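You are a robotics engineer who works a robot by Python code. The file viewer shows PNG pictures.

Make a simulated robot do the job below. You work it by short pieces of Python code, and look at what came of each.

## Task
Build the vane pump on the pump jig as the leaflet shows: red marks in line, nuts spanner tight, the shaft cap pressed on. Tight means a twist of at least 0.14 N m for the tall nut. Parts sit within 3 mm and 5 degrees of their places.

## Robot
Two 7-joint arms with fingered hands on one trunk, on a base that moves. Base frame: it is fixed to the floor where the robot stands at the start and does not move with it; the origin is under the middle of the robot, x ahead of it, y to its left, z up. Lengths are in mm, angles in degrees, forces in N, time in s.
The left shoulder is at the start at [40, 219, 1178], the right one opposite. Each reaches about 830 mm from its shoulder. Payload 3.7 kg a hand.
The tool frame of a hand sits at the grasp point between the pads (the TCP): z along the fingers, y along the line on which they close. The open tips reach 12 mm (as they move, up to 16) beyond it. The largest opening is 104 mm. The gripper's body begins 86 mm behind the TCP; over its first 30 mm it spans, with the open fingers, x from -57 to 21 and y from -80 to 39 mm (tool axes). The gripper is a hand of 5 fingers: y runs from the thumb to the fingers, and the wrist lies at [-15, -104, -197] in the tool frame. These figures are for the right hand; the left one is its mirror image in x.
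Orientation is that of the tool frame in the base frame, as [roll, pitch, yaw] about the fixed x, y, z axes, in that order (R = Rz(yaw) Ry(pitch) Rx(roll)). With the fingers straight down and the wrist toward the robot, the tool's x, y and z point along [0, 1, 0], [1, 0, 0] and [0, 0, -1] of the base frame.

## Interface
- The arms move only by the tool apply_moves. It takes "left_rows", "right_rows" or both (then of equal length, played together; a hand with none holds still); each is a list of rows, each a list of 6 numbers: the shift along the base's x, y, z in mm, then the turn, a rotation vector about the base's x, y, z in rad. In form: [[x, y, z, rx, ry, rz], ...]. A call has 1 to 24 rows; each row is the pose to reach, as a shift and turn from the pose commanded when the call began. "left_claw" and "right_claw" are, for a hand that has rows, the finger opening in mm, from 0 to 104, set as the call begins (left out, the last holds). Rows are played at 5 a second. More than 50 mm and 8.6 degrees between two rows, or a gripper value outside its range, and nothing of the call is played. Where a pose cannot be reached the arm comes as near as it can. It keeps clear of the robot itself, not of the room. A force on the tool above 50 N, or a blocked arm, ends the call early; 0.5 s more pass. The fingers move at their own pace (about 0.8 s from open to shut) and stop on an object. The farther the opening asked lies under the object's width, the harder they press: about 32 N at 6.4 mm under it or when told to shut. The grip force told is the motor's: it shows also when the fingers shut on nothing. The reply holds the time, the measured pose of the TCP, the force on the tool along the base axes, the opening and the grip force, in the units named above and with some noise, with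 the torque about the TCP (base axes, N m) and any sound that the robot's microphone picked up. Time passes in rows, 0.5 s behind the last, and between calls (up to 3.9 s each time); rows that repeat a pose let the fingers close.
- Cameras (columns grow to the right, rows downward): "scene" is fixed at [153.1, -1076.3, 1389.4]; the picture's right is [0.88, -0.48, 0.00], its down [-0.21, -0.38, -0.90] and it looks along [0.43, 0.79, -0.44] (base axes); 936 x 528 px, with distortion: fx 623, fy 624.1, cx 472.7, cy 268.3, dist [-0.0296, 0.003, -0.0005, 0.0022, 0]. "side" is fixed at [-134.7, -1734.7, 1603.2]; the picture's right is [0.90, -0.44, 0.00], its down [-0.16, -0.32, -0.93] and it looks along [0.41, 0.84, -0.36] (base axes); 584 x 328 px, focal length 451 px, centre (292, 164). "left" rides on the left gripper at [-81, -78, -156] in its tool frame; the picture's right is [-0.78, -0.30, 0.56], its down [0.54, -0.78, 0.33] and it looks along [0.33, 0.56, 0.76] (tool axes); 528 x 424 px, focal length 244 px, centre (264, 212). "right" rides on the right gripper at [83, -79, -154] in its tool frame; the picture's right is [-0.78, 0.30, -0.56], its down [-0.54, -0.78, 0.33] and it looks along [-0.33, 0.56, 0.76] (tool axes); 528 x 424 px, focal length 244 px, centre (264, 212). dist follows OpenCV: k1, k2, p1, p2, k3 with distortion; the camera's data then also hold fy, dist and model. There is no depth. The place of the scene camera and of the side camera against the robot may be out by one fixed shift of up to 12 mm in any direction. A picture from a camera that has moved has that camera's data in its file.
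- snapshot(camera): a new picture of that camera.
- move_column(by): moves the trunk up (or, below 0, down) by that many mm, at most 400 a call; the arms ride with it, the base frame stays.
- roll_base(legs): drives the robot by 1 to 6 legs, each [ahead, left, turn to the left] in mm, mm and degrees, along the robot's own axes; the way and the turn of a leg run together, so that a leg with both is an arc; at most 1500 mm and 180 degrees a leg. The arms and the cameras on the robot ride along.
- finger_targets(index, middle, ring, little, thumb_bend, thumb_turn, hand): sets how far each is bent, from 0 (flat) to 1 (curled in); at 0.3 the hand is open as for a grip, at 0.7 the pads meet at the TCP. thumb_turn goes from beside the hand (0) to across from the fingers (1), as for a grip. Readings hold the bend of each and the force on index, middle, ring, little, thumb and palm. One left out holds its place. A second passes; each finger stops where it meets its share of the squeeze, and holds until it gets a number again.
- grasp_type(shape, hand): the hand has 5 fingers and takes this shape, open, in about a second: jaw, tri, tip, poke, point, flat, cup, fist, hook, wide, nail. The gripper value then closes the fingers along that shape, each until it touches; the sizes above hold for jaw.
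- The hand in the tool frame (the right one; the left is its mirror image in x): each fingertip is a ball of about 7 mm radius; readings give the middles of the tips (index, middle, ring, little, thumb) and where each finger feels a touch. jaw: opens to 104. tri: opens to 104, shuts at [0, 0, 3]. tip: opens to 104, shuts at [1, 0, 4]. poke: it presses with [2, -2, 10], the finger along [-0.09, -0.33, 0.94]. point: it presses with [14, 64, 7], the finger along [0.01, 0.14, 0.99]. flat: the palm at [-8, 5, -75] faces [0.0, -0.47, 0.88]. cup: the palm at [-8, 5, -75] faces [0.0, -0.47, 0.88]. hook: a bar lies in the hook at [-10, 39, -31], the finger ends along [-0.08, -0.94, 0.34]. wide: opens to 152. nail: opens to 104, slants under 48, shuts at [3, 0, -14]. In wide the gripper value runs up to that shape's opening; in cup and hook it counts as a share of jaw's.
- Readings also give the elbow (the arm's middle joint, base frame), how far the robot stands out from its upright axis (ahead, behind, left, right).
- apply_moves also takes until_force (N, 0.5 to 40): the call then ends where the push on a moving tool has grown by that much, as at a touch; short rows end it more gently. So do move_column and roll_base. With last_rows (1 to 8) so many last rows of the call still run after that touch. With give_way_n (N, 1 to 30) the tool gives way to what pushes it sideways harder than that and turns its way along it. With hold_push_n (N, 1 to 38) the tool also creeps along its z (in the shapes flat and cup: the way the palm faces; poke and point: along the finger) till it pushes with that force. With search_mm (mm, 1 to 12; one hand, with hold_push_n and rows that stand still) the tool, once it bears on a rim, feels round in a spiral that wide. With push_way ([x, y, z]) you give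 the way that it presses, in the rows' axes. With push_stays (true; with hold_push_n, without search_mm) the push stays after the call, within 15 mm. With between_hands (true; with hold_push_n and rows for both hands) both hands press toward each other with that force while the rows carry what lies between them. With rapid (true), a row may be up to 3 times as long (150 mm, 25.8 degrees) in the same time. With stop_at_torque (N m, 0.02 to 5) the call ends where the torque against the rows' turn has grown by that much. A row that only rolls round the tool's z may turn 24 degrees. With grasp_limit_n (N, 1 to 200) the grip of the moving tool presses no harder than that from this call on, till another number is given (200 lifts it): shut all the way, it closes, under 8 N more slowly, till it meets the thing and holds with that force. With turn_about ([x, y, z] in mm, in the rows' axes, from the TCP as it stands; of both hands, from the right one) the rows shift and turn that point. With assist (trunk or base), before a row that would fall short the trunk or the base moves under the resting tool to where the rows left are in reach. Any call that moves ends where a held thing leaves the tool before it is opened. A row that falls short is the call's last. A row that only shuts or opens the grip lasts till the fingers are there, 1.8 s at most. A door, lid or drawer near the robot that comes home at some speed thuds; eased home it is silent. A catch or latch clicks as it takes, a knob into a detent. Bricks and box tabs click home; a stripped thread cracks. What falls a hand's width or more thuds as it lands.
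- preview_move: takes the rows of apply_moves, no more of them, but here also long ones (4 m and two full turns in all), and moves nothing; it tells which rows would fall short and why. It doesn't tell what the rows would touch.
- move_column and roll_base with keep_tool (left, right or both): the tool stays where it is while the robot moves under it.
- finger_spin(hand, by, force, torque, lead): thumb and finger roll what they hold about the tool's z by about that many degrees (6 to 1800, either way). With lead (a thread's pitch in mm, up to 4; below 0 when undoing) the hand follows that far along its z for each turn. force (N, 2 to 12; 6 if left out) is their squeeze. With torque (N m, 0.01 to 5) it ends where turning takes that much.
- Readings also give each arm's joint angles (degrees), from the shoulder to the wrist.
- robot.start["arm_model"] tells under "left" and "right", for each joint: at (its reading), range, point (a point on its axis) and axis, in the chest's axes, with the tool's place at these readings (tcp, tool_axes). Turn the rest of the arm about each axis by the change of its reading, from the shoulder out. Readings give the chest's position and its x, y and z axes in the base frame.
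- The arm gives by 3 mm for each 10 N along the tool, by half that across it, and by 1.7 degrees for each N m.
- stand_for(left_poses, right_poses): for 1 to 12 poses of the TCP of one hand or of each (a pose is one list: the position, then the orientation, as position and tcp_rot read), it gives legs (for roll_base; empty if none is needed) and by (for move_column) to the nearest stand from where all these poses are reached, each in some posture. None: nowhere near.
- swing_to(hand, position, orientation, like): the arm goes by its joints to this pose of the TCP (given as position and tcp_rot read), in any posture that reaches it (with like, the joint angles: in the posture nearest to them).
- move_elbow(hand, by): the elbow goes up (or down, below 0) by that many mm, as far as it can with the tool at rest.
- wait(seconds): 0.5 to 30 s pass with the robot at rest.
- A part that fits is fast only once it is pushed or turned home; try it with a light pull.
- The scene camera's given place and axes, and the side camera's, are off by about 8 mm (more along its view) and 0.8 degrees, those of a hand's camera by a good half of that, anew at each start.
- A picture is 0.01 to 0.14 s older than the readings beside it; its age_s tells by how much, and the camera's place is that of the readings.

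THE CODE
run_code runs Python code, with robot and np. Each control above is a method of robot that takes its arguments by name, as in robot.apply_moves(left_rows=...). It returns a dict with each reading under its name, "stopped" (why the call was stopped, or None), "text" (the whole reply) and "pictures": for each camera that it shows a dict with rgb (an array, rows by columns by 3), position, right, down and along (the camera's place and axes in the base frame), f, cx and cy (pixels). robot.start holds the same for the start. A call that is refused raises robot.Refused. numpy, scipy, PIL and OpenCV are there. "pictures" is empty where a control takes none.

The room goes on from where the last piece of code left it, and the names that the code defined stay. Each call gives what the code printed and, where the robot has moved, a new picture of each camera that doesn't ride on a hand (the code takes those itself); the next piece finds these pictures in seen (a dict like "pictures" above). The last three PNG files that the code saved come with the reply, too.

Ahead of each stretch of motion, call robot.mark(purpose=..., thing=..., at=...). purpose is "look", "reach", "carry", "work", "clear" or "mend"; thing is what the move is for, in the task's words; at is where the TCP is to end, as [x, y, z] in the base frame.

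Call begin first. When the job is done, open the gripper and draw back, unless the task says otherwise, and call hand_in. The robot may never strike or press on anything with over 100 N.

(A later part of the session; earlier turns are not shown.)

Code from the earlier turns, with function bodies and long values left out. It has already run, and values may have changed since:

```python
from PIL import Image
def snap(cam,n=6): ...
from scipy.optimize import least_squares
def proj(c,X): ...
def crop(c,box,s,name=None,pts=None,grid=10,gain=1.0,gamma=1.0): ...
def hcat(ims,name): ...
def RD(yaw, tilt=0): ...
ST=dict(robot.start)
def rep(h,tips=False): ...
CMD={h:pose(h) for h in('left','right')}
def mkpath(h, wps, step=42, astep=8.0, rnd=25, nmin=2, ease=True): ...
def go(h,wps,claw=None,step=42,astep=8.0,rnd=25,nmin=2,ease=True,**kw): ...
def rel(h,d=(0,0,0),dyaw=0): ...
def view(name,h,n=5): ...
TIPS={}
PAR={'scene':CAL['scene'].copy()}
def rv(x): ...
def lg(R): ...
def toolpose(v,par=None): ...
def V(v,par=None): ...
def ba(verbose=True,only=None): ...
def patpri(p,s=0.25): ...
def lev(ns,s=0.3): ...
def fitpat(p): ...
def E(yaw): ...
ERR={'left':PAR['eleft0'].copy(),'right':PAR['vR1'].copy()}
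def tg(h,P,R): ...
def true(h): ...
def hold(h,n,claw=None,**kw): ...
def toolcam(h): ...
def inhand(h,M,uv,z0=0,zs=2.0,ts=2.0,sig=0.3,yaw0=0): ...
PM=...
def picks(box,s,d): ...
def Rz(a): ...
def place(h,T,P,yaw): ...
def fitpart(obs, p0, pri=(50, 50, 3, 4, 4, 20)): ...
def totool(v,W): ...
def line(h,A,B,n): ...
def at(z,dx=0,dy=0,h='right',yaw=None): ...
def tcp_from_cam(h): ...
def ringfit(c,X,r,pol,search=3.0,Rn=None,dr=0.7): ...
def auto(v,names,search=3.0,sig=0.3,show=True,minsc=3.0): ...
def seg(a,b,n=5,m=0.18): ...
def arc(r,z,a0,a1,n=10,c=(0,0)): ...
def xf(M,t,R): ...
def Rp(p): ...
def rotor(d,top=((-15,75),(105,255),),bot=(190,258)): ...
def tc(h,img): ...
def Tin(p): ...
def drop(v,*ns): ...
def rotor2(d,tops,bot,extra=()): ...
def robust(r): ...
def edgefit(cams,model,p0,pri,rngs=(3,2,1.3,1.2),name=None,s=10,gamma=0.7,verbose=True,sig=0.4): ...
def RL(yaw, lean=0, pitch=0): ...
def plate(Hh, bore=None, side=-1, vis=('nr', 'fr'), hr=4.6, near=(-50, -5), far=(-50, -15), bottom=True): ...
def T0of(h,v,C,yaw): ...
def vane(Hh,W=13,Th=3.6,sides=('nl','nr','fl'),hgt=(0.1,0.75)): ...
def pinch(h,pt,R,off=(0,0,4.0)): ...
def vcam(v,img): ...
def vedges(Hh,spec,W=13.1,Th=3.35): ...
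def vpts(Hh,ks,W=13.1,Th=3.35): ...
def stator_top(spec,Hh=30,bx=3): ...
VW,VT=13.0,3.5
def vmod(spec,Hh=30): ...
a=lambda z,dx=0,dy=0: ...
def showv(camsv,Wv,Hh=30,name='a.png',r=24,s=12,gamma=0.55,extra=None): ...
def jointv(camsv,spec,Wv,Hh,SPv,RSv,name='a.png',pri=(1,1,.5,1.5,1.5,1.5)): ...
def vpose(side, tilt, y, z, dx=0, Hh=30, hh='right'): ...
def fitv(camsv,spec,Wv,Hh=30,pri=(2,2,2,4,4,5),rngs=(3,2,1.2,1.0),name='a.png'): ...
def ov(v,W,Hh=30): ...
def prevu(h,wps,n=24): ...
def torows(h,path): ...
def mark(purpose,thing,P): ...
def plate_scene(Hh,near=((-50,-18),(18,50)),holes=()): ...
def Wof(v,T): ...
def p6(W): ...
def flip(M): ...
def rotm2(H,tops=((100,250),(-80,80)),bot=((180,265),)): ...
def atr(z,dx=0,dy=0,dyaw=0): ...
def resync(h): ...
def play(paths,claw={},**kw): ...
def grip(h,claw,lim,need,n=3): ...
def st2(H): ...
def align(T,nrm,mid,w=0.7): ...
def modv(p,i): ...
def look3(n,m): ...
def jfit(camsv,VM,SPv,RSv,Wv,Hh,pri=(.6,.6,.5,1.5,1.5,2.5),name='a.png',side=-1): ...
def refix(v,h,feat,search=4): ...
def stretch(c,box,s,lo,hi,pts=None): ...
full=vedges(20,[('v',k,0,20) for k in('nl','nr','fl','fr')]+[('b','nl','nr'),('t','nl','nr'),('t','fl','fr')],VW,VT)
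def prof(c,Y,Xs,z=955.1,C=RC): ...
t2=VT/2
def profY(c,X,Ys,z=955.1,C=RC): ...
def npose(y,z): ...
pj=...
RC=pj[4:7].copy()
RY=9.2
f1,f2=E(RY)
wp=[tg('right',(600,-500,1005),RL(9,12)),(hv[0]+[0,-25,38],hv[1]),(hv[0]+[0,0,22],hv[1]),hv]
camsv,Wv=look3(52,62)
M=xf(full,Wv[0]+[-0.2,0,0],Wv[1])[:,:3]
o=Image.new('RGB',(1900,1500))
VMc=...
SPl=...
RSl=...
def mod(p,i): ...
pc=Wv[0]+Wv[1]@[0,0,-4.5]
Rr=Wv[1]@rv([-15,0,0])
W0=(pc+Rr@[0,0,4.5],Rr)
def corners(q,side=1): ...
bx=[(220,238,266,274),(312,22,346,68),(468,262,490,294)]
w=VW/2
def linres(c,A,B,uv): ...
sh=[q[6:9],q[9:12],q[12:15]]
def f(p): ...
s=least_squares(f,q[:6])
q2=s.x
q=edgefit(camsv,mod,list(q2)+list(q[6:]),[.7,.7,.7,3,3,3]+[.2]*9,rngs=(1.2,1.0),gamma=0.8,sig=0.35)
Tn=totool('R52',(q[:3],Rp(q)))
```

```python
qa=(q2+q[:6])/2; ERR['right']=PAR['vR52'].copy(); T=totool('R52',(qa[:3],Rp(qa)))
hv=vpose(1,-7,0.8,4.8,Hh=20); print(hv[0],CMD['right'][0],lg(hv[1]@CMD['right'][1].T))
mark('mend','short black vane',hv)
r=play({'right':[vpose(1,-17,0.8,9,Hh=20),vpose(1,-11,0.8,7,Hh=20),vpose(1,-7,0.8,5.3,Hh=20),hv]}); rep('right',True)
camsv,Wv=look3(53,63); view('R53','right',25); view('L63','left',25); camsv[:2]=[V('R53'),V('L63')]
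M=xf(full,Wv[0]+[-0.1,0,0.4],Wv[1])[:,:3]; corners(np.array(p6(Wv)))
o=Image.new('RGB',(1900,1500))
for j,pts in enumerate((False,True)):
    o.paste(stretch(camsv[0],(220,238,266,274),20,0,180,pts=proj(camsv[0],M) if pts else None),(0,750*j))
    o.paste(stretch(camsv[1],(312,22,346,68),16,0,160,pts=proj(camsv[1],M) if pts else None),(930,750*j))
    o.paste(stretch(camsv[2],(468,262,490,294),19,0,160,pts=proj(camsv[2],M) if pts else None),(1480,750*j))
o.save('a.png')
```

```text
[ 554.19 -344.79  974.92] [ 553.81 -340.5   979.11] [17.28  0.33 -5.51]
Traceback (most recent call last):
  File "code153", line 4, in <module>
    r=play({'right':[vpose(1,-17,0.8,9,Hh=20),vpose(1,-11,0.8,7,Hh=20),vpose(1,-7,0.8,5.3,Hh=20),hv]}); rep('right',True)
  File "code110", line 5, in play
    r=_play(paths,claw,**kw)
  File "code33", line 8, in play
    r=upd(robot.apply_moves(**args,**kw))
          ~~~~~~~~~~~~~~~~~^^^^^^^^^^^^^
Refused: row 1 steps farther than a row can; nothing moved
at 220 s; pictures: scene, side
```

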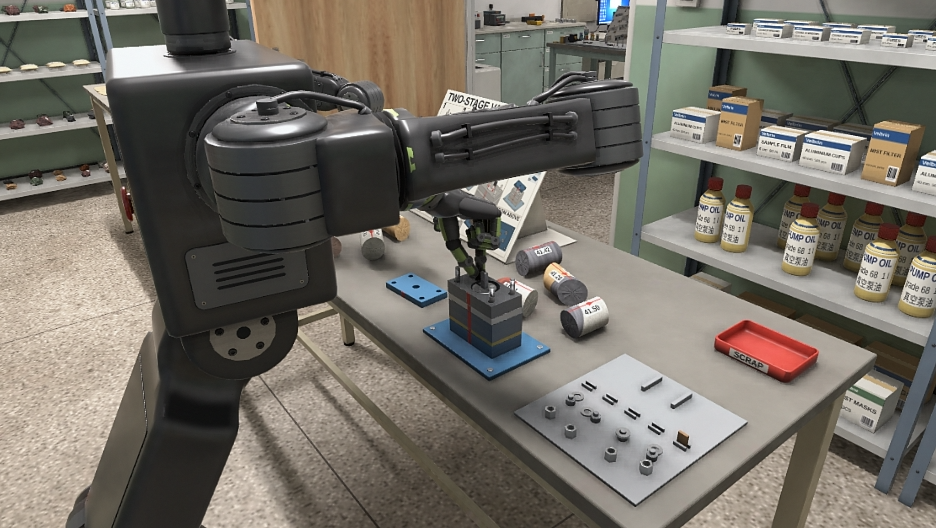

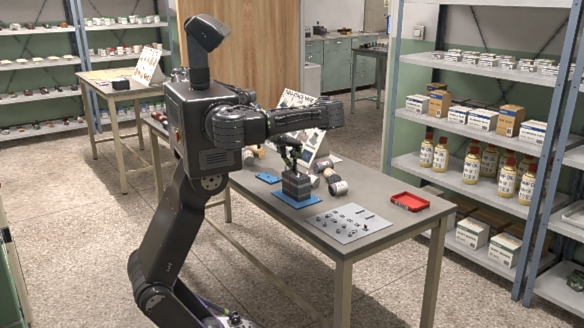

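```python
r=go('right',[hv],astep=6); rep('right',True)
camsv,Wv=look3(53,63); view('R53','right',25); view('L63','left',25); camsv[:2]=[V('R53'),V('L63')]
M=xf(full,Wv[0]+[-0.1,0,0.4],Wv[1])[:,:3]; corners(np.array(p6(Wv)))
o=Image.new('RGB',(1900,1500))
for j,pts in enumerate((False,True)):
    o.paste(stretch(camsv[0],(220,238,266,274),20,0,180,pts=proj(camsv[0],M) if pts else None),(0,750*j))
    o.paste(stretch(camsv[1],(312,22,346,68),16,0,160,pts=proj(camsv[1],M) if pts else None),(930,750*j))
    o.paste(stretch(camsv[2],(468,262,490,294),19,0,160,pts=proj(camsv[2],M) if pts else None),(1480,750*j))
o.save('a.png')
```

```text
right t 221.4 P [ 553.7 -346.2  976.2] yaw 2.4 z [ 0.09  0.05 -0.99] F [0.6, -0.2, 0.4] T [0.01, 0.02, 0.03] w 0.3 ff [9.0, 0.1, 0.0, 0.0, 9.0, 0.0] q [87.0, 11.5, -104.2, 128.9, 39.4, -98.1, 117.8] stop None
  tips [[2.1, 4.4, 4.1], [-8.3, -2.7, -58.0], [-24.9, -4.9, -65.5], [-37.0, -5.3, -71.2], [0.2, -9.0, 2.4]] bend [0.7, 1.0, 1.0, 1.0, 0.68, 1.0]
[-0.81 -1.51  0.49  0.57  0.28 -0.59] [-1.49  0.75 -1.18 -0.26  0.2   0.06]
inner corner X,Y,Z [-0.19  8.97  4.69]
outer corner X,Y,Z [-0.2  21.87  3.07]
at 221 s; pictures: scene, side, f.png, a.png
```

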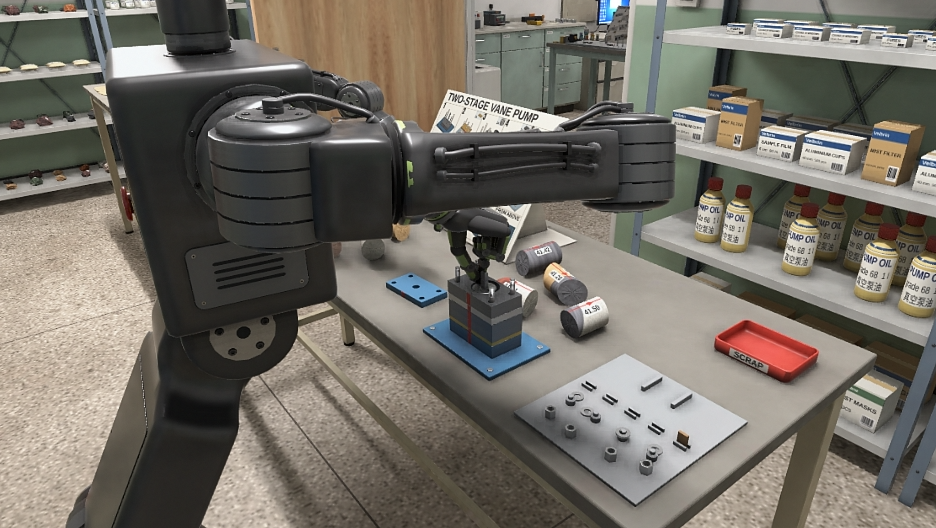

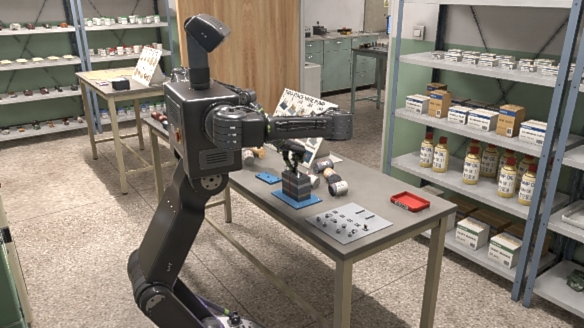

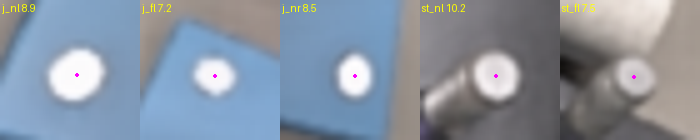

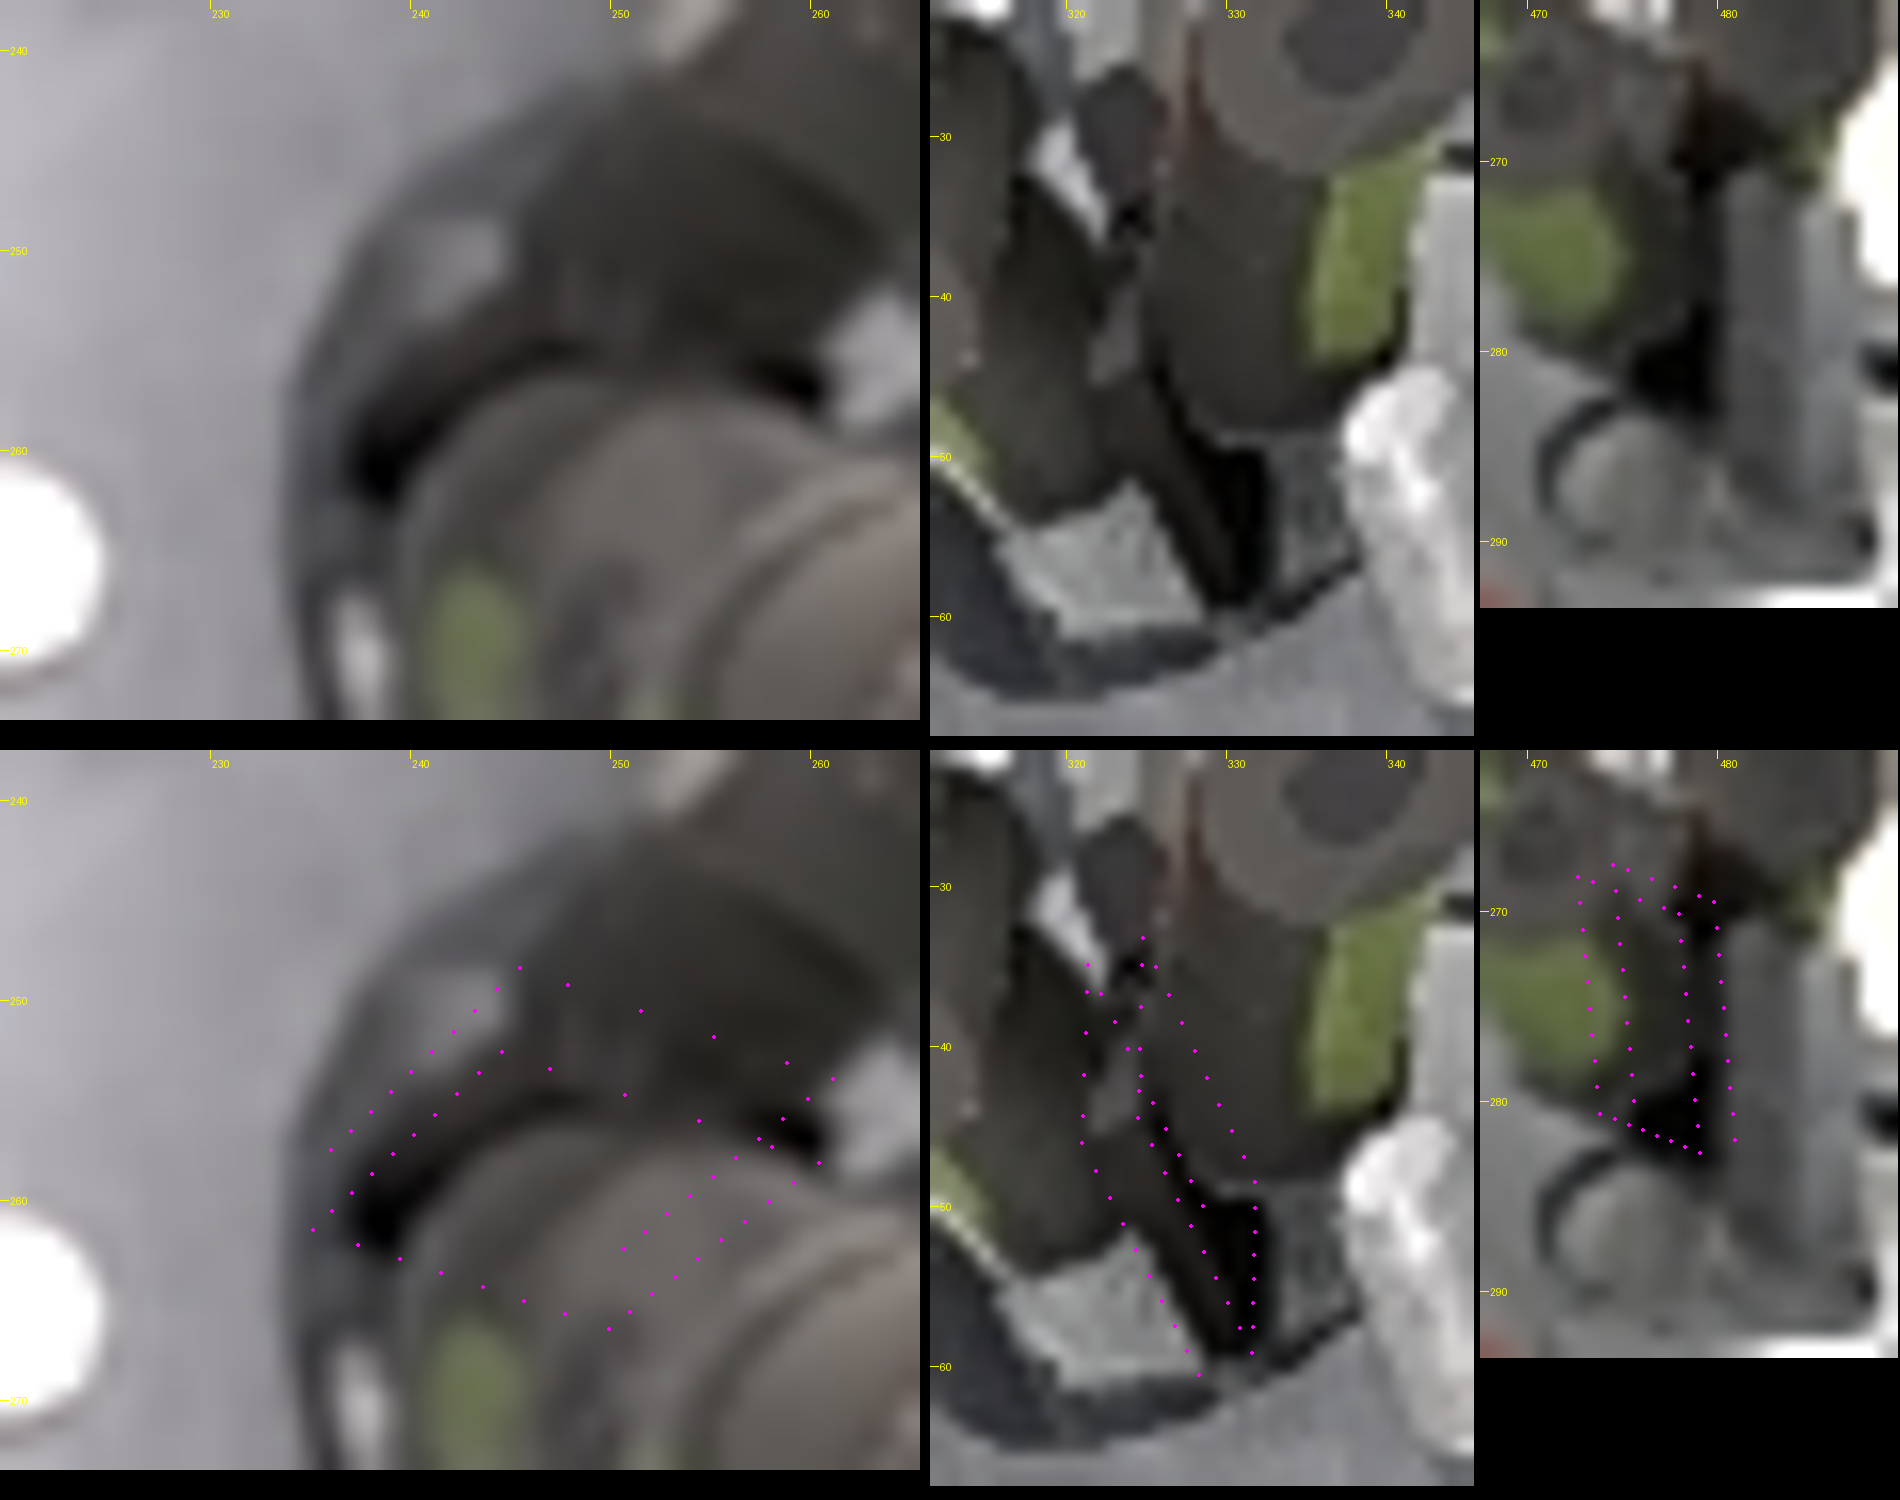

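```python
VMc=[np.vstack([seg((-t2,5.5,-20),(-t2,2.8,-20),3,.1),seg((-t2,6.5,-17),(-t2,6.5,-15),2,0),seg((t2,6.5,-12),(t2,6.5,-8),3,0)])[[0,1,2,5,6,7]],
     np.vstack([seg((-t2,6.5,-20),(-t2,-5,-20),7,.15),seg((-t2,6.5,-20),(t2,6.5,-20),3,.25),seg((t2,6.5,-19),(t2,6.5,-11.5),6,0)]),
     np.vstack([seg((-t2,2,-20),(-t2,-5,-20),4,.1)])]
SPl=[[('e',(-29,52.5),(29,52.5)),('e',(-29,50),(-29,-10)),('b',60,200)],[('e',(-29,52.5),(29,52.5)),('e',(-29,50),(-29,-10)),('b',30,125)],[('e',(-29,-52.5),(29,-52.5)),('e',(-29,50),(-29,-50)),('b',100,135)]]
RSl=[[arc(17.95,0,120,190,8)],[arc(17.95,0,35,75,6),arc(17.95,0,100,120,3)],[arc(17.95,0,102,135,4)]]
q=edgefit(camsv,mod,p6((Wv[0]-0.4*f2-0.3*f1,Wv[1]))+[0]*9,[.6,.6,.5,2,2,2]+[.35]*9,rngs=(1.4,1.0,1.0),gamma=0.8,sig=0.35); corners(q)
hcat([stretch(camsv[i],bx[i],[20,16,19][i],0,170,pts=proj(camsv[i],np.vstack([mod(q,i)[:,:3]]))) for i in range(3)],'a.png')
```

```text
edgefit [ 551.18 -343.35  978.04   -6.62    0.15    6.65    0.05    0.26    0.32   -0.06   -0.21    0.22   -0.01    0.18    0.28] 
   sd [0.42 0.33 0.31 1.61 1.22 1.44 0.14 0.11 0.29 0.16 0.25 0.23 0.22 0.29 0.2 ] rms px 0.28
inner corner X,Y,Z [-1.09  7.9   3.77]
outer corner X,Y,Z [-0.51 20.8   2.27]
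at 221 s; pictures: a.png
```

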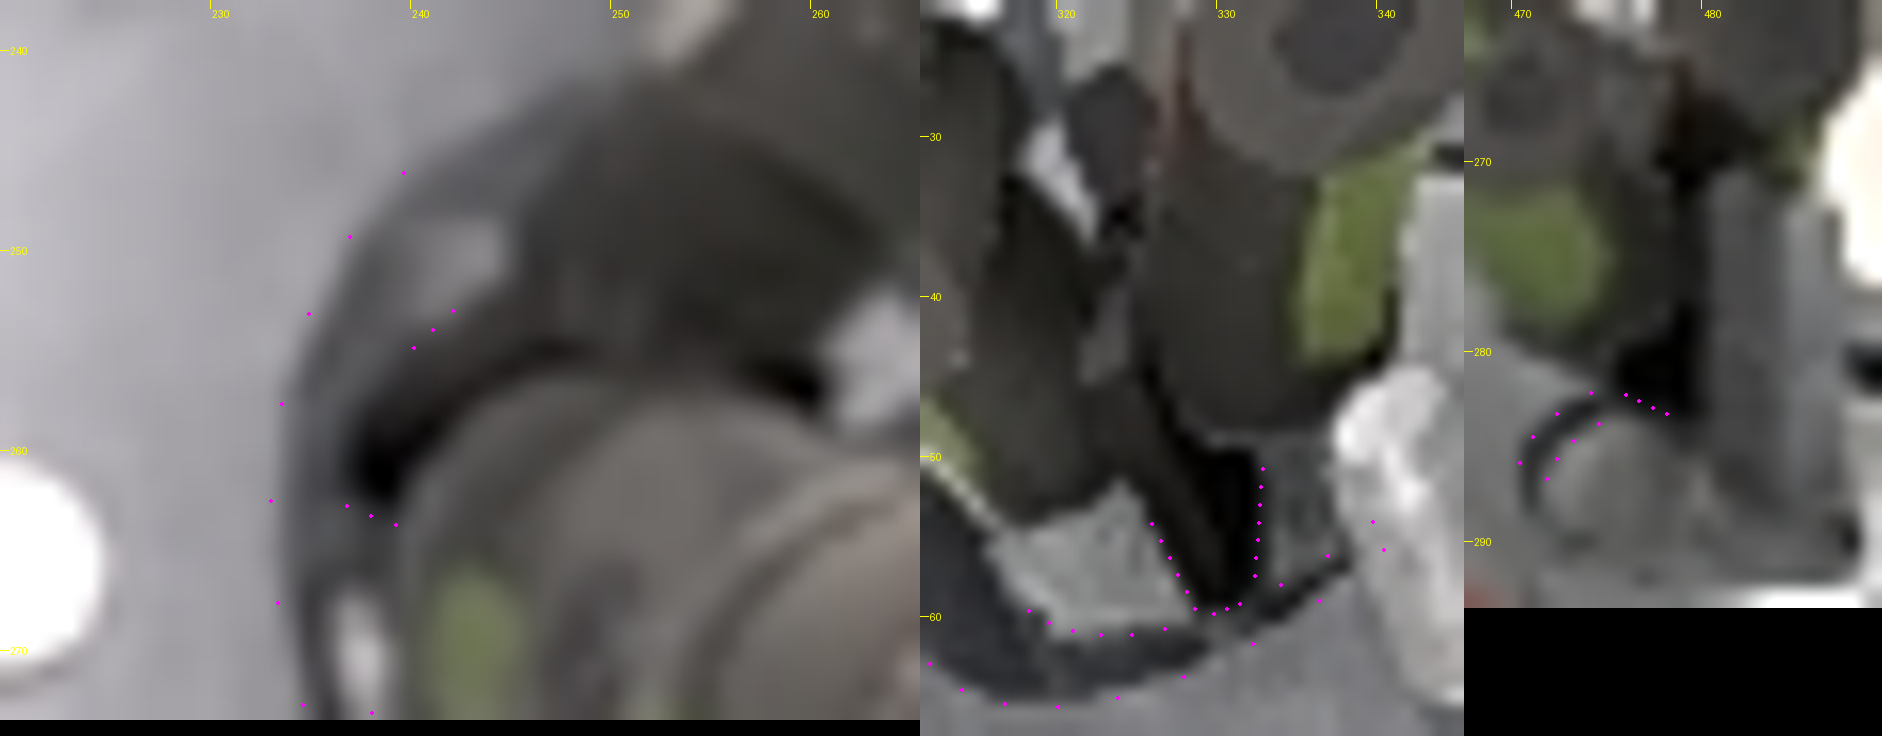

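```python
P,R=CMD['right']; R1=Rz(1.8)@R; P1=P+0.65*f1+0.3*f2
mark('work','short black vane',P1+[0,0,-8])
pth=[(P1+x*f1+y*f2+[0,0,z],R1) for x,y,z in ((0,0,-1.2),(0,0,-1.8),(0.2,0,-1.8),(0.5,0.1,-1.8),(0.5,0.3,-1.8),(0.2,0.5,-1.8),(-0.2,0.6,-1.8),(-0.5,0.6,-1.8),(-0.3,0.4,-1.8),(0,0.2,-1.8))]
r=play({'right':pth},hold_push_n=1.8,push_way=[0,0,-1]); rep('right',True); print(ST['right_touch'])
camsv,Wv=look3(54,64)
for v in('R53','R54'): P,R=toolpose(v); d=P-RC; print(np.round([d@f1,d@f2,d[2]],2))
hcat([stretch(camsv[i],bx[i],[20,16,19][i],0,170) for i in range(3)],'a.png')
```

```text
right t 223.6 P [ 553.4 -345.3  971.3] yaw 4.0 z [ 0.09  0.05 -0.99] F [-0.2, -0.6, -0.6] T [0.02, -0.01, -0.02] w 0.3 ff [9.0, 0.0, 0.0, 0.0, 9.2, 0.1] q [86.6, 12.0, -105.0, 128.7, 38.2, -96.5, 116.5] stop None
  tips [[2.1, 4.4, 4.1], [-8.3, -2.7, -58.0], [-24.9, -4.9, -65.5], [-37.0, -5.3, -71.2], [0.2, -9.0, 2.4]] bend [0.7, 1.0, 1.0, 1.0, 0.68, 1.0]
[[1.5, 0.4, 3.5], None, None, None, [-0.2, -4.1, 3.3]]
[-0.42 -1.83  0.76  0.45  0.34 -0.82] [-1.44  0.37 -1.17 -0.27  0.18 -0.05]
[ 1.05 13.4  20.26]
[ 1.84 13.91 15.88]
at 224 s; pictures: scene, side, f.png, a.png
```

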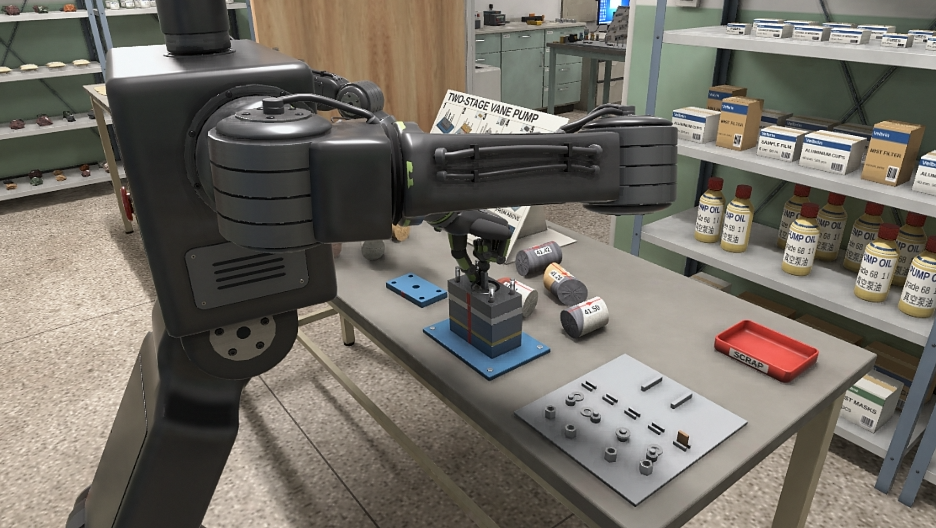

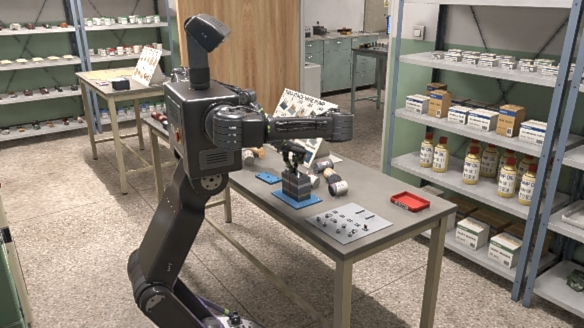

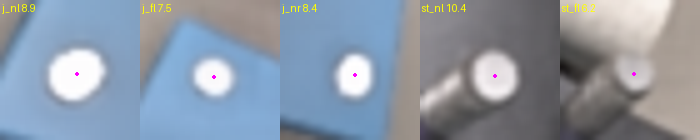

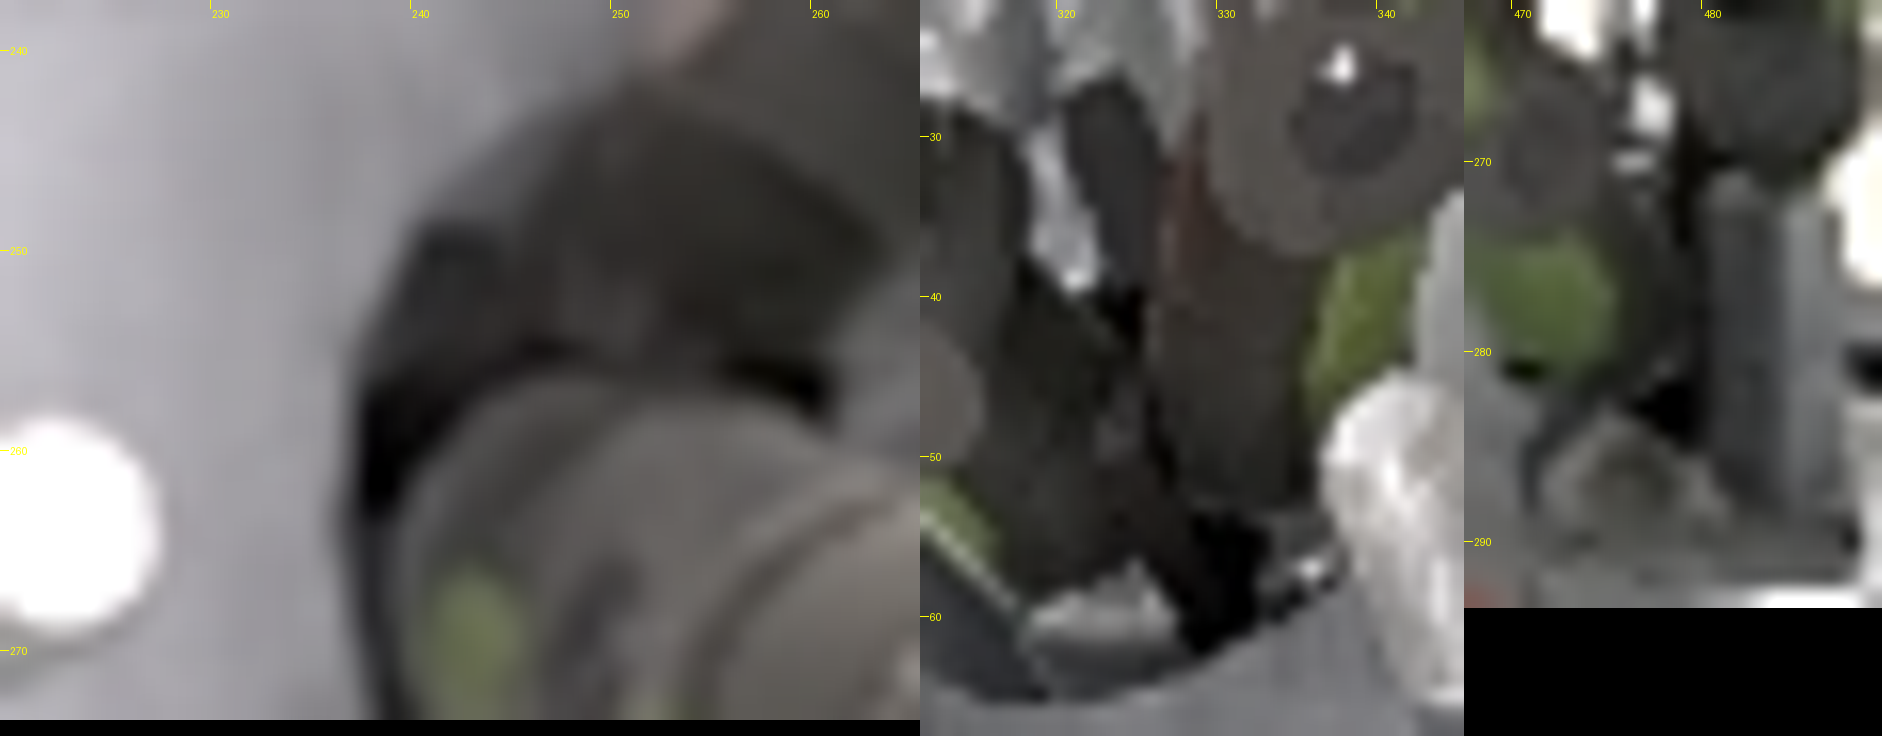

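```python
P,R=CMD['right']
pth=[(P+y*f2+[0,0,z],R) for y,z in ((-0.1,-1),(-0.2,-2),(-0.4,-3),(-0.5,-3.5),(-0.5,-3.5))]
r=play({'right':pth},hold_push_n=2.2,push_way=[0,0,-1]); rep('right',True); print(ST['right_touch'])
camsv,Wv=look3(55,65)
for v in('R55',): P,R=toolpose(v); d=P-RC; print(np.round([d@f1,d@f2,d[2]],2))
hcat([stretch(camsv[i],bx[i],[20,16,19][i],0,170) for i in range(3)],'a.png')
```

```text
right t 224.9 P [ 554.5 -346.5  967.9] yaw 4.0 z [ 0.09  0.05 -0.99] F [-0.6, 1.5, 2.9] T [0.02, 0.07, -0.03] w 0.4 ff [9.4, 0.1, 0.0, 0.0, 12.4, 0.1] q [86.3, 12.3, -105.3, 128.7, 37.6, -96.2, 116.5] stop None
  tips [[2.1, 4.4, 4.1], [-8.3, -2.7, -58.0], [-24.9, -4.9, -65.5], [-37.0, -5.3, -71.2], [0.2, -9.0, 2.4]] bend [0.7, 1.0, 1.0, 1.0, 0.68, 1.0]
[[0.7, 0.3, 3.4], None, None, None, [1.1, -4.8, 5.4]]
[-0.1  -2.5   0.74  0.63  0.45 -0.82] [-1.29  0.7  -1.22 -0.28  0.19 -0.03]
[ 2.05 12.8  12.95]
at 225 s; pictures: scene, side, f.png, a.png
```

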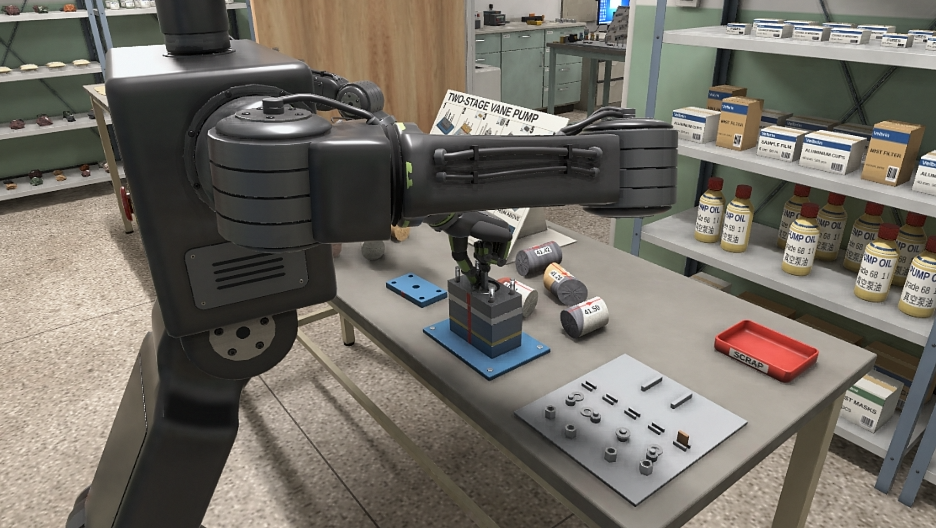

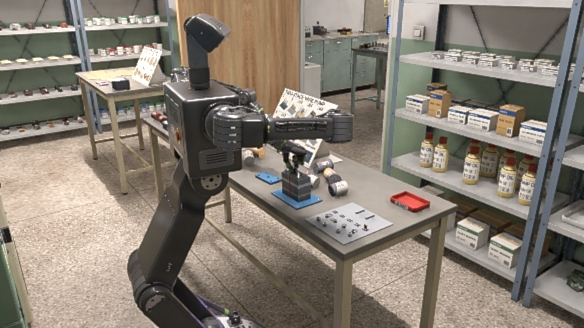

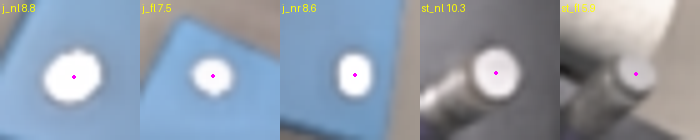

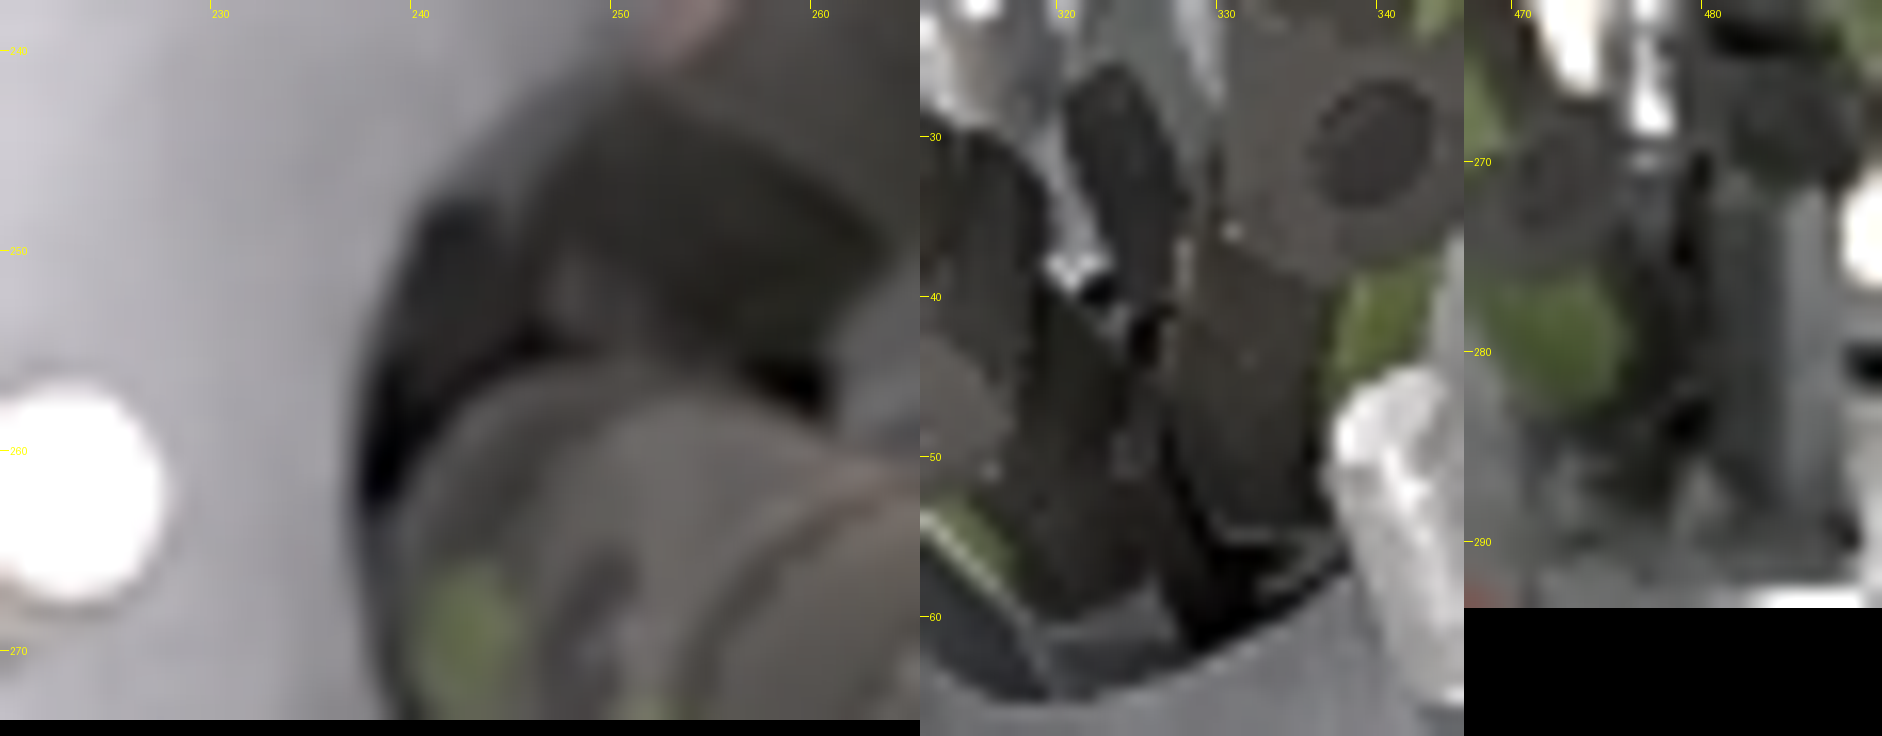

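```python
P,R=CMD['right']; ERR['right']=PAR['vR54'].copy()
park=tg('right',(585,-520,1015),100)
mark('clear','short black vane',park)
p0=[(P+[0,0,z],R) for z in (1.0,1.2,1.3,1.5,6,20,38)]
c0=CMD['right']; CMD['right']=p0[-1]; p1=mkpath('right',[(P+[0,-15,58],R),tg('right',(572,-440,1025),50),park],ease=True); CMD['right']=c0
r=play({'right':p0+p1},{'right':10}); rep('right',True)
view('L66','left',12); view('R56','right',12); S=snap('scene',8); cs=vcam('S0',S)
PAR['vR56']=PAR['vR35'].copy(); auto('R56',['j_nl','j_nr','j_fr','nut1','nut2','nut3','w1','w2','w3','st_nl','st_nr','st_fl'],4,minsc=4,show=False)
PAR['vL66']=PAR['vL65'].copy(); auto('L66',['j_nl','j_fl','j_nr','st_nl','st_fl'],3,minsc=4,show=False); ba(False); print(PAR['vL66'],PAR['vR56'])
ims=[]
for c in (V('L66'),V('R56')):
    m=proj(c,RC)[0].astype(int); ims.append(crop(c,(m[0]-32,m[1]-32,m[0]+32,m[1]+32),13,gamma=0.8))
hcat(ims,'a.png')
```

```text
right t 229.4 P [ 584.9 -519.9 1012.7] yaw 100.2 z [-0.   -0.01 -1.  ] F [0.2, -0.9, 0.2] T [0.02, -0.03, 0.0] w 10.3 ff [0.0, 0.0, 0.1, 0.0, 0.0, 0.0] q [93.9, 55.5, -99.3, 110.6, 119.2, -59.7, -54.6] stop None
  tips [[1.4, 12.0, 3.9], [-9.9, -3.9, -46.4], [-24.9, -6.9, -55.9], [-35.8, -7.7, -62.3], [0.0, -12.7, 3.3]] bend [0.65, 0.93, 0.95, 0.96, 0.66, 1.0]
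[-1.57  0.22 -1.22 -0.32  0.15 -0.01] [-0.59 -1.99 -0.64 -0.05  0.51 -0.67]
at 229 s; pictures: scene, side, a.png
```

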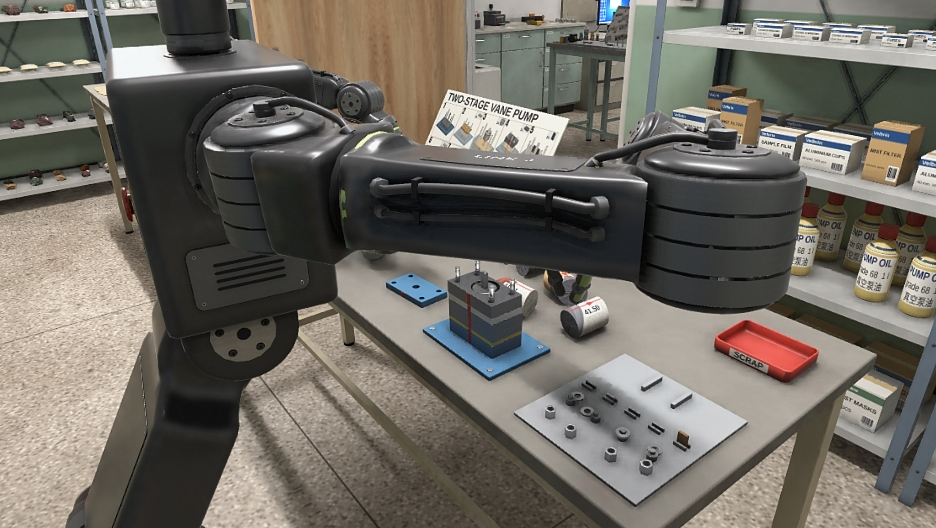

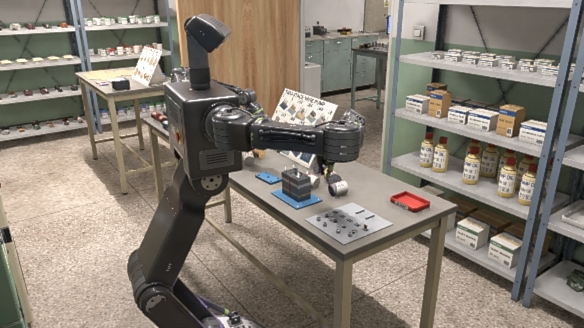

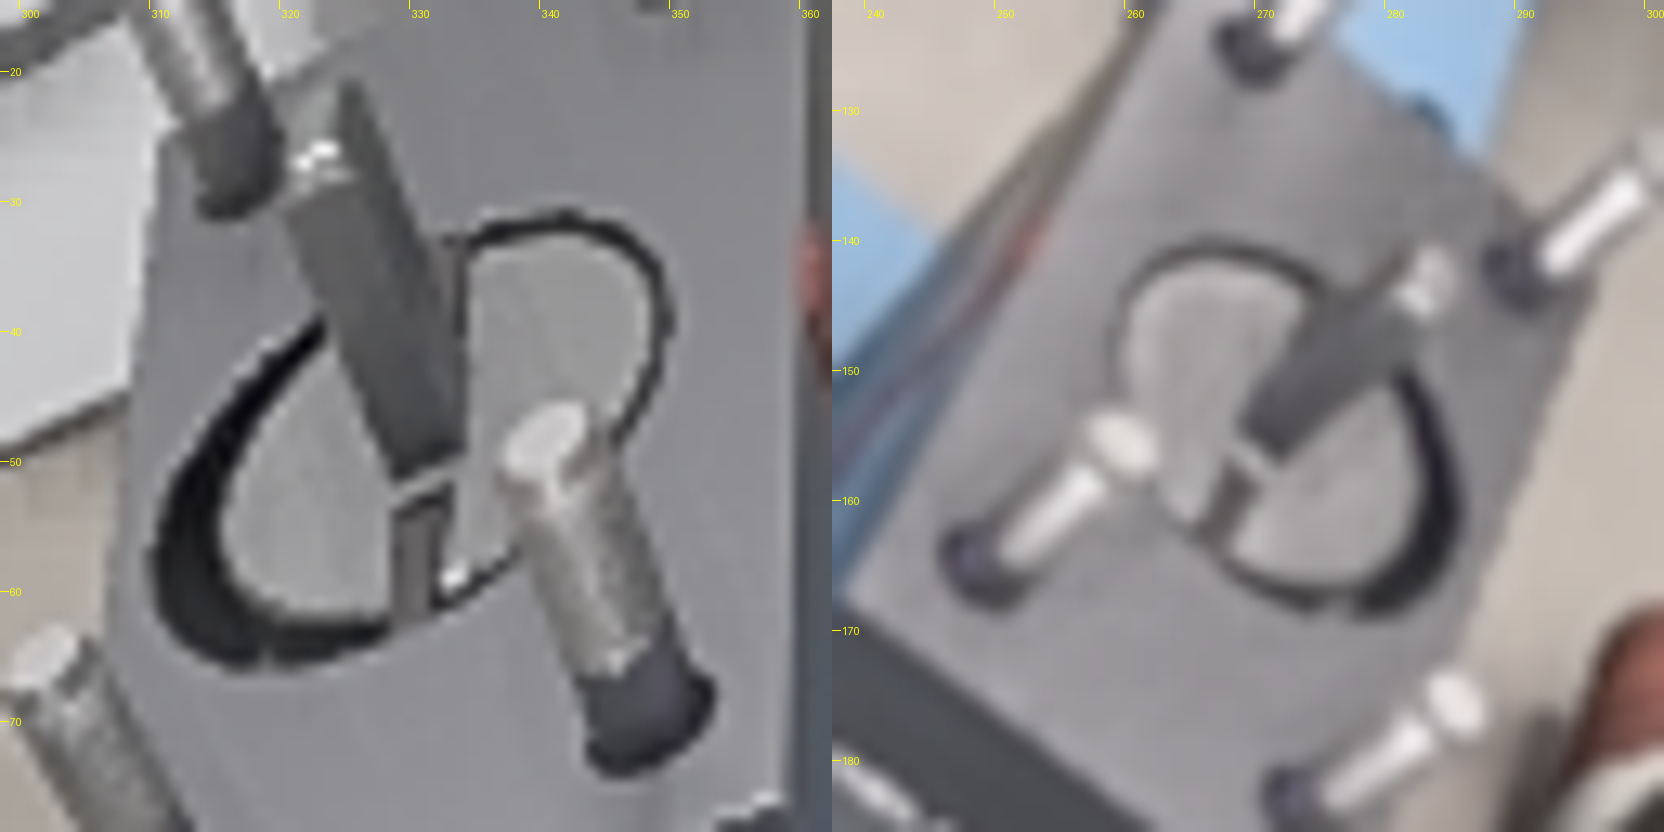

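```python
c=V('L66'); ERR['left']=PAR['vL66'].copy()
def holes(ks,r=4.6): return np.vstack([arc(6.45 if k=='c' else r,0,0,330,12,PM[k][:2]) for k in ks])
MC=np.vstack([holes(['nl','fl','nr','fr','c']),seg((-29,52.5,0),(29,52.5,0),8,.08),seg((29,50,0),(29,-50,0),10,.05),seg((-29,-52.5,0),(29,-52.5,0),8,.08)])
cv=edgefit([c,V('L39'),V('L40'),cs][:3],lambda p,i:xf(MC,p[:3],Rz(p[3])),[530,-158,871,13],[3,3,1.5,3],name='a.png',s=5)
Rg=RD(cv[3]); Pg=np.array([cv[0],cv[1],872.3])-Rg[:,0]*3.0
wp=[tg('left',(560,-150,945),-12),tg('left',Pg+[0,0,28],Rg)]
rr=prevu('left',wp+[tg('left',Pg,Rg)])
if 'every row' in rr['text']:
    mark('reach','blue cover',Pg)
    r=go('left',wp,claw=74); rep('left',True)
    view('L67','left',10); PAR['vL67']=ERR['left'].copy(); auto('L67',['j_nl','j_fl'],5,minsc=5,show=False); ba(False); print(PAR['vL67'])
    crop(V('L67'),(180,160,420,360),4.5,'b.png',pts=proj(V('L67'),xf(MC,cv[:3],Rz(cv[3]))[:,:3]))
```

```text
edgefit [ 528.36 -154.81  872.29   13.88] 
   sd [0.07 0.06 0.13 0.07] rms px 0.22
10 rows: every row is in reach
left fingertips at the last pose, as now bent (base frame): [[575.0, -156.0, 871.0], [571.0, -138.0, 871.0], [516.0, -135.0, 930.0], [512.0, -124.0, 937.0], [483.0, -169.0, 871.0]]
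left t 231.9 P [ 528.6 -158.7  902.3] yaw 13.9 z [ 0.01  0.   -1.  ] F [-0.8, -1.0, -0.8] T [0.02, -0.02, -0.03] w 72.8 ff [0.0, 0.0, 0.1, 0.1, 0.1, 0.0] q [80.0, 59.5, -119.4, 143.9, 18.9, -85.4, 111.8] stop None
  tips [[-8.8, 43.9, 4.1], [9.0, 43.4, 3.8], [24.4, -6.9, -54.8], [36.5, -7.9, -62.2], [0.6, -45.6, 3.5]] bend [0.41, 0.41, 0.95, 0.96, 0.43, 0.99]
[-1.61 -0.35  0.27 -0.25 -0.09 -0.01]
at 232 s; pictures: scene, side, a.png, b.png
```

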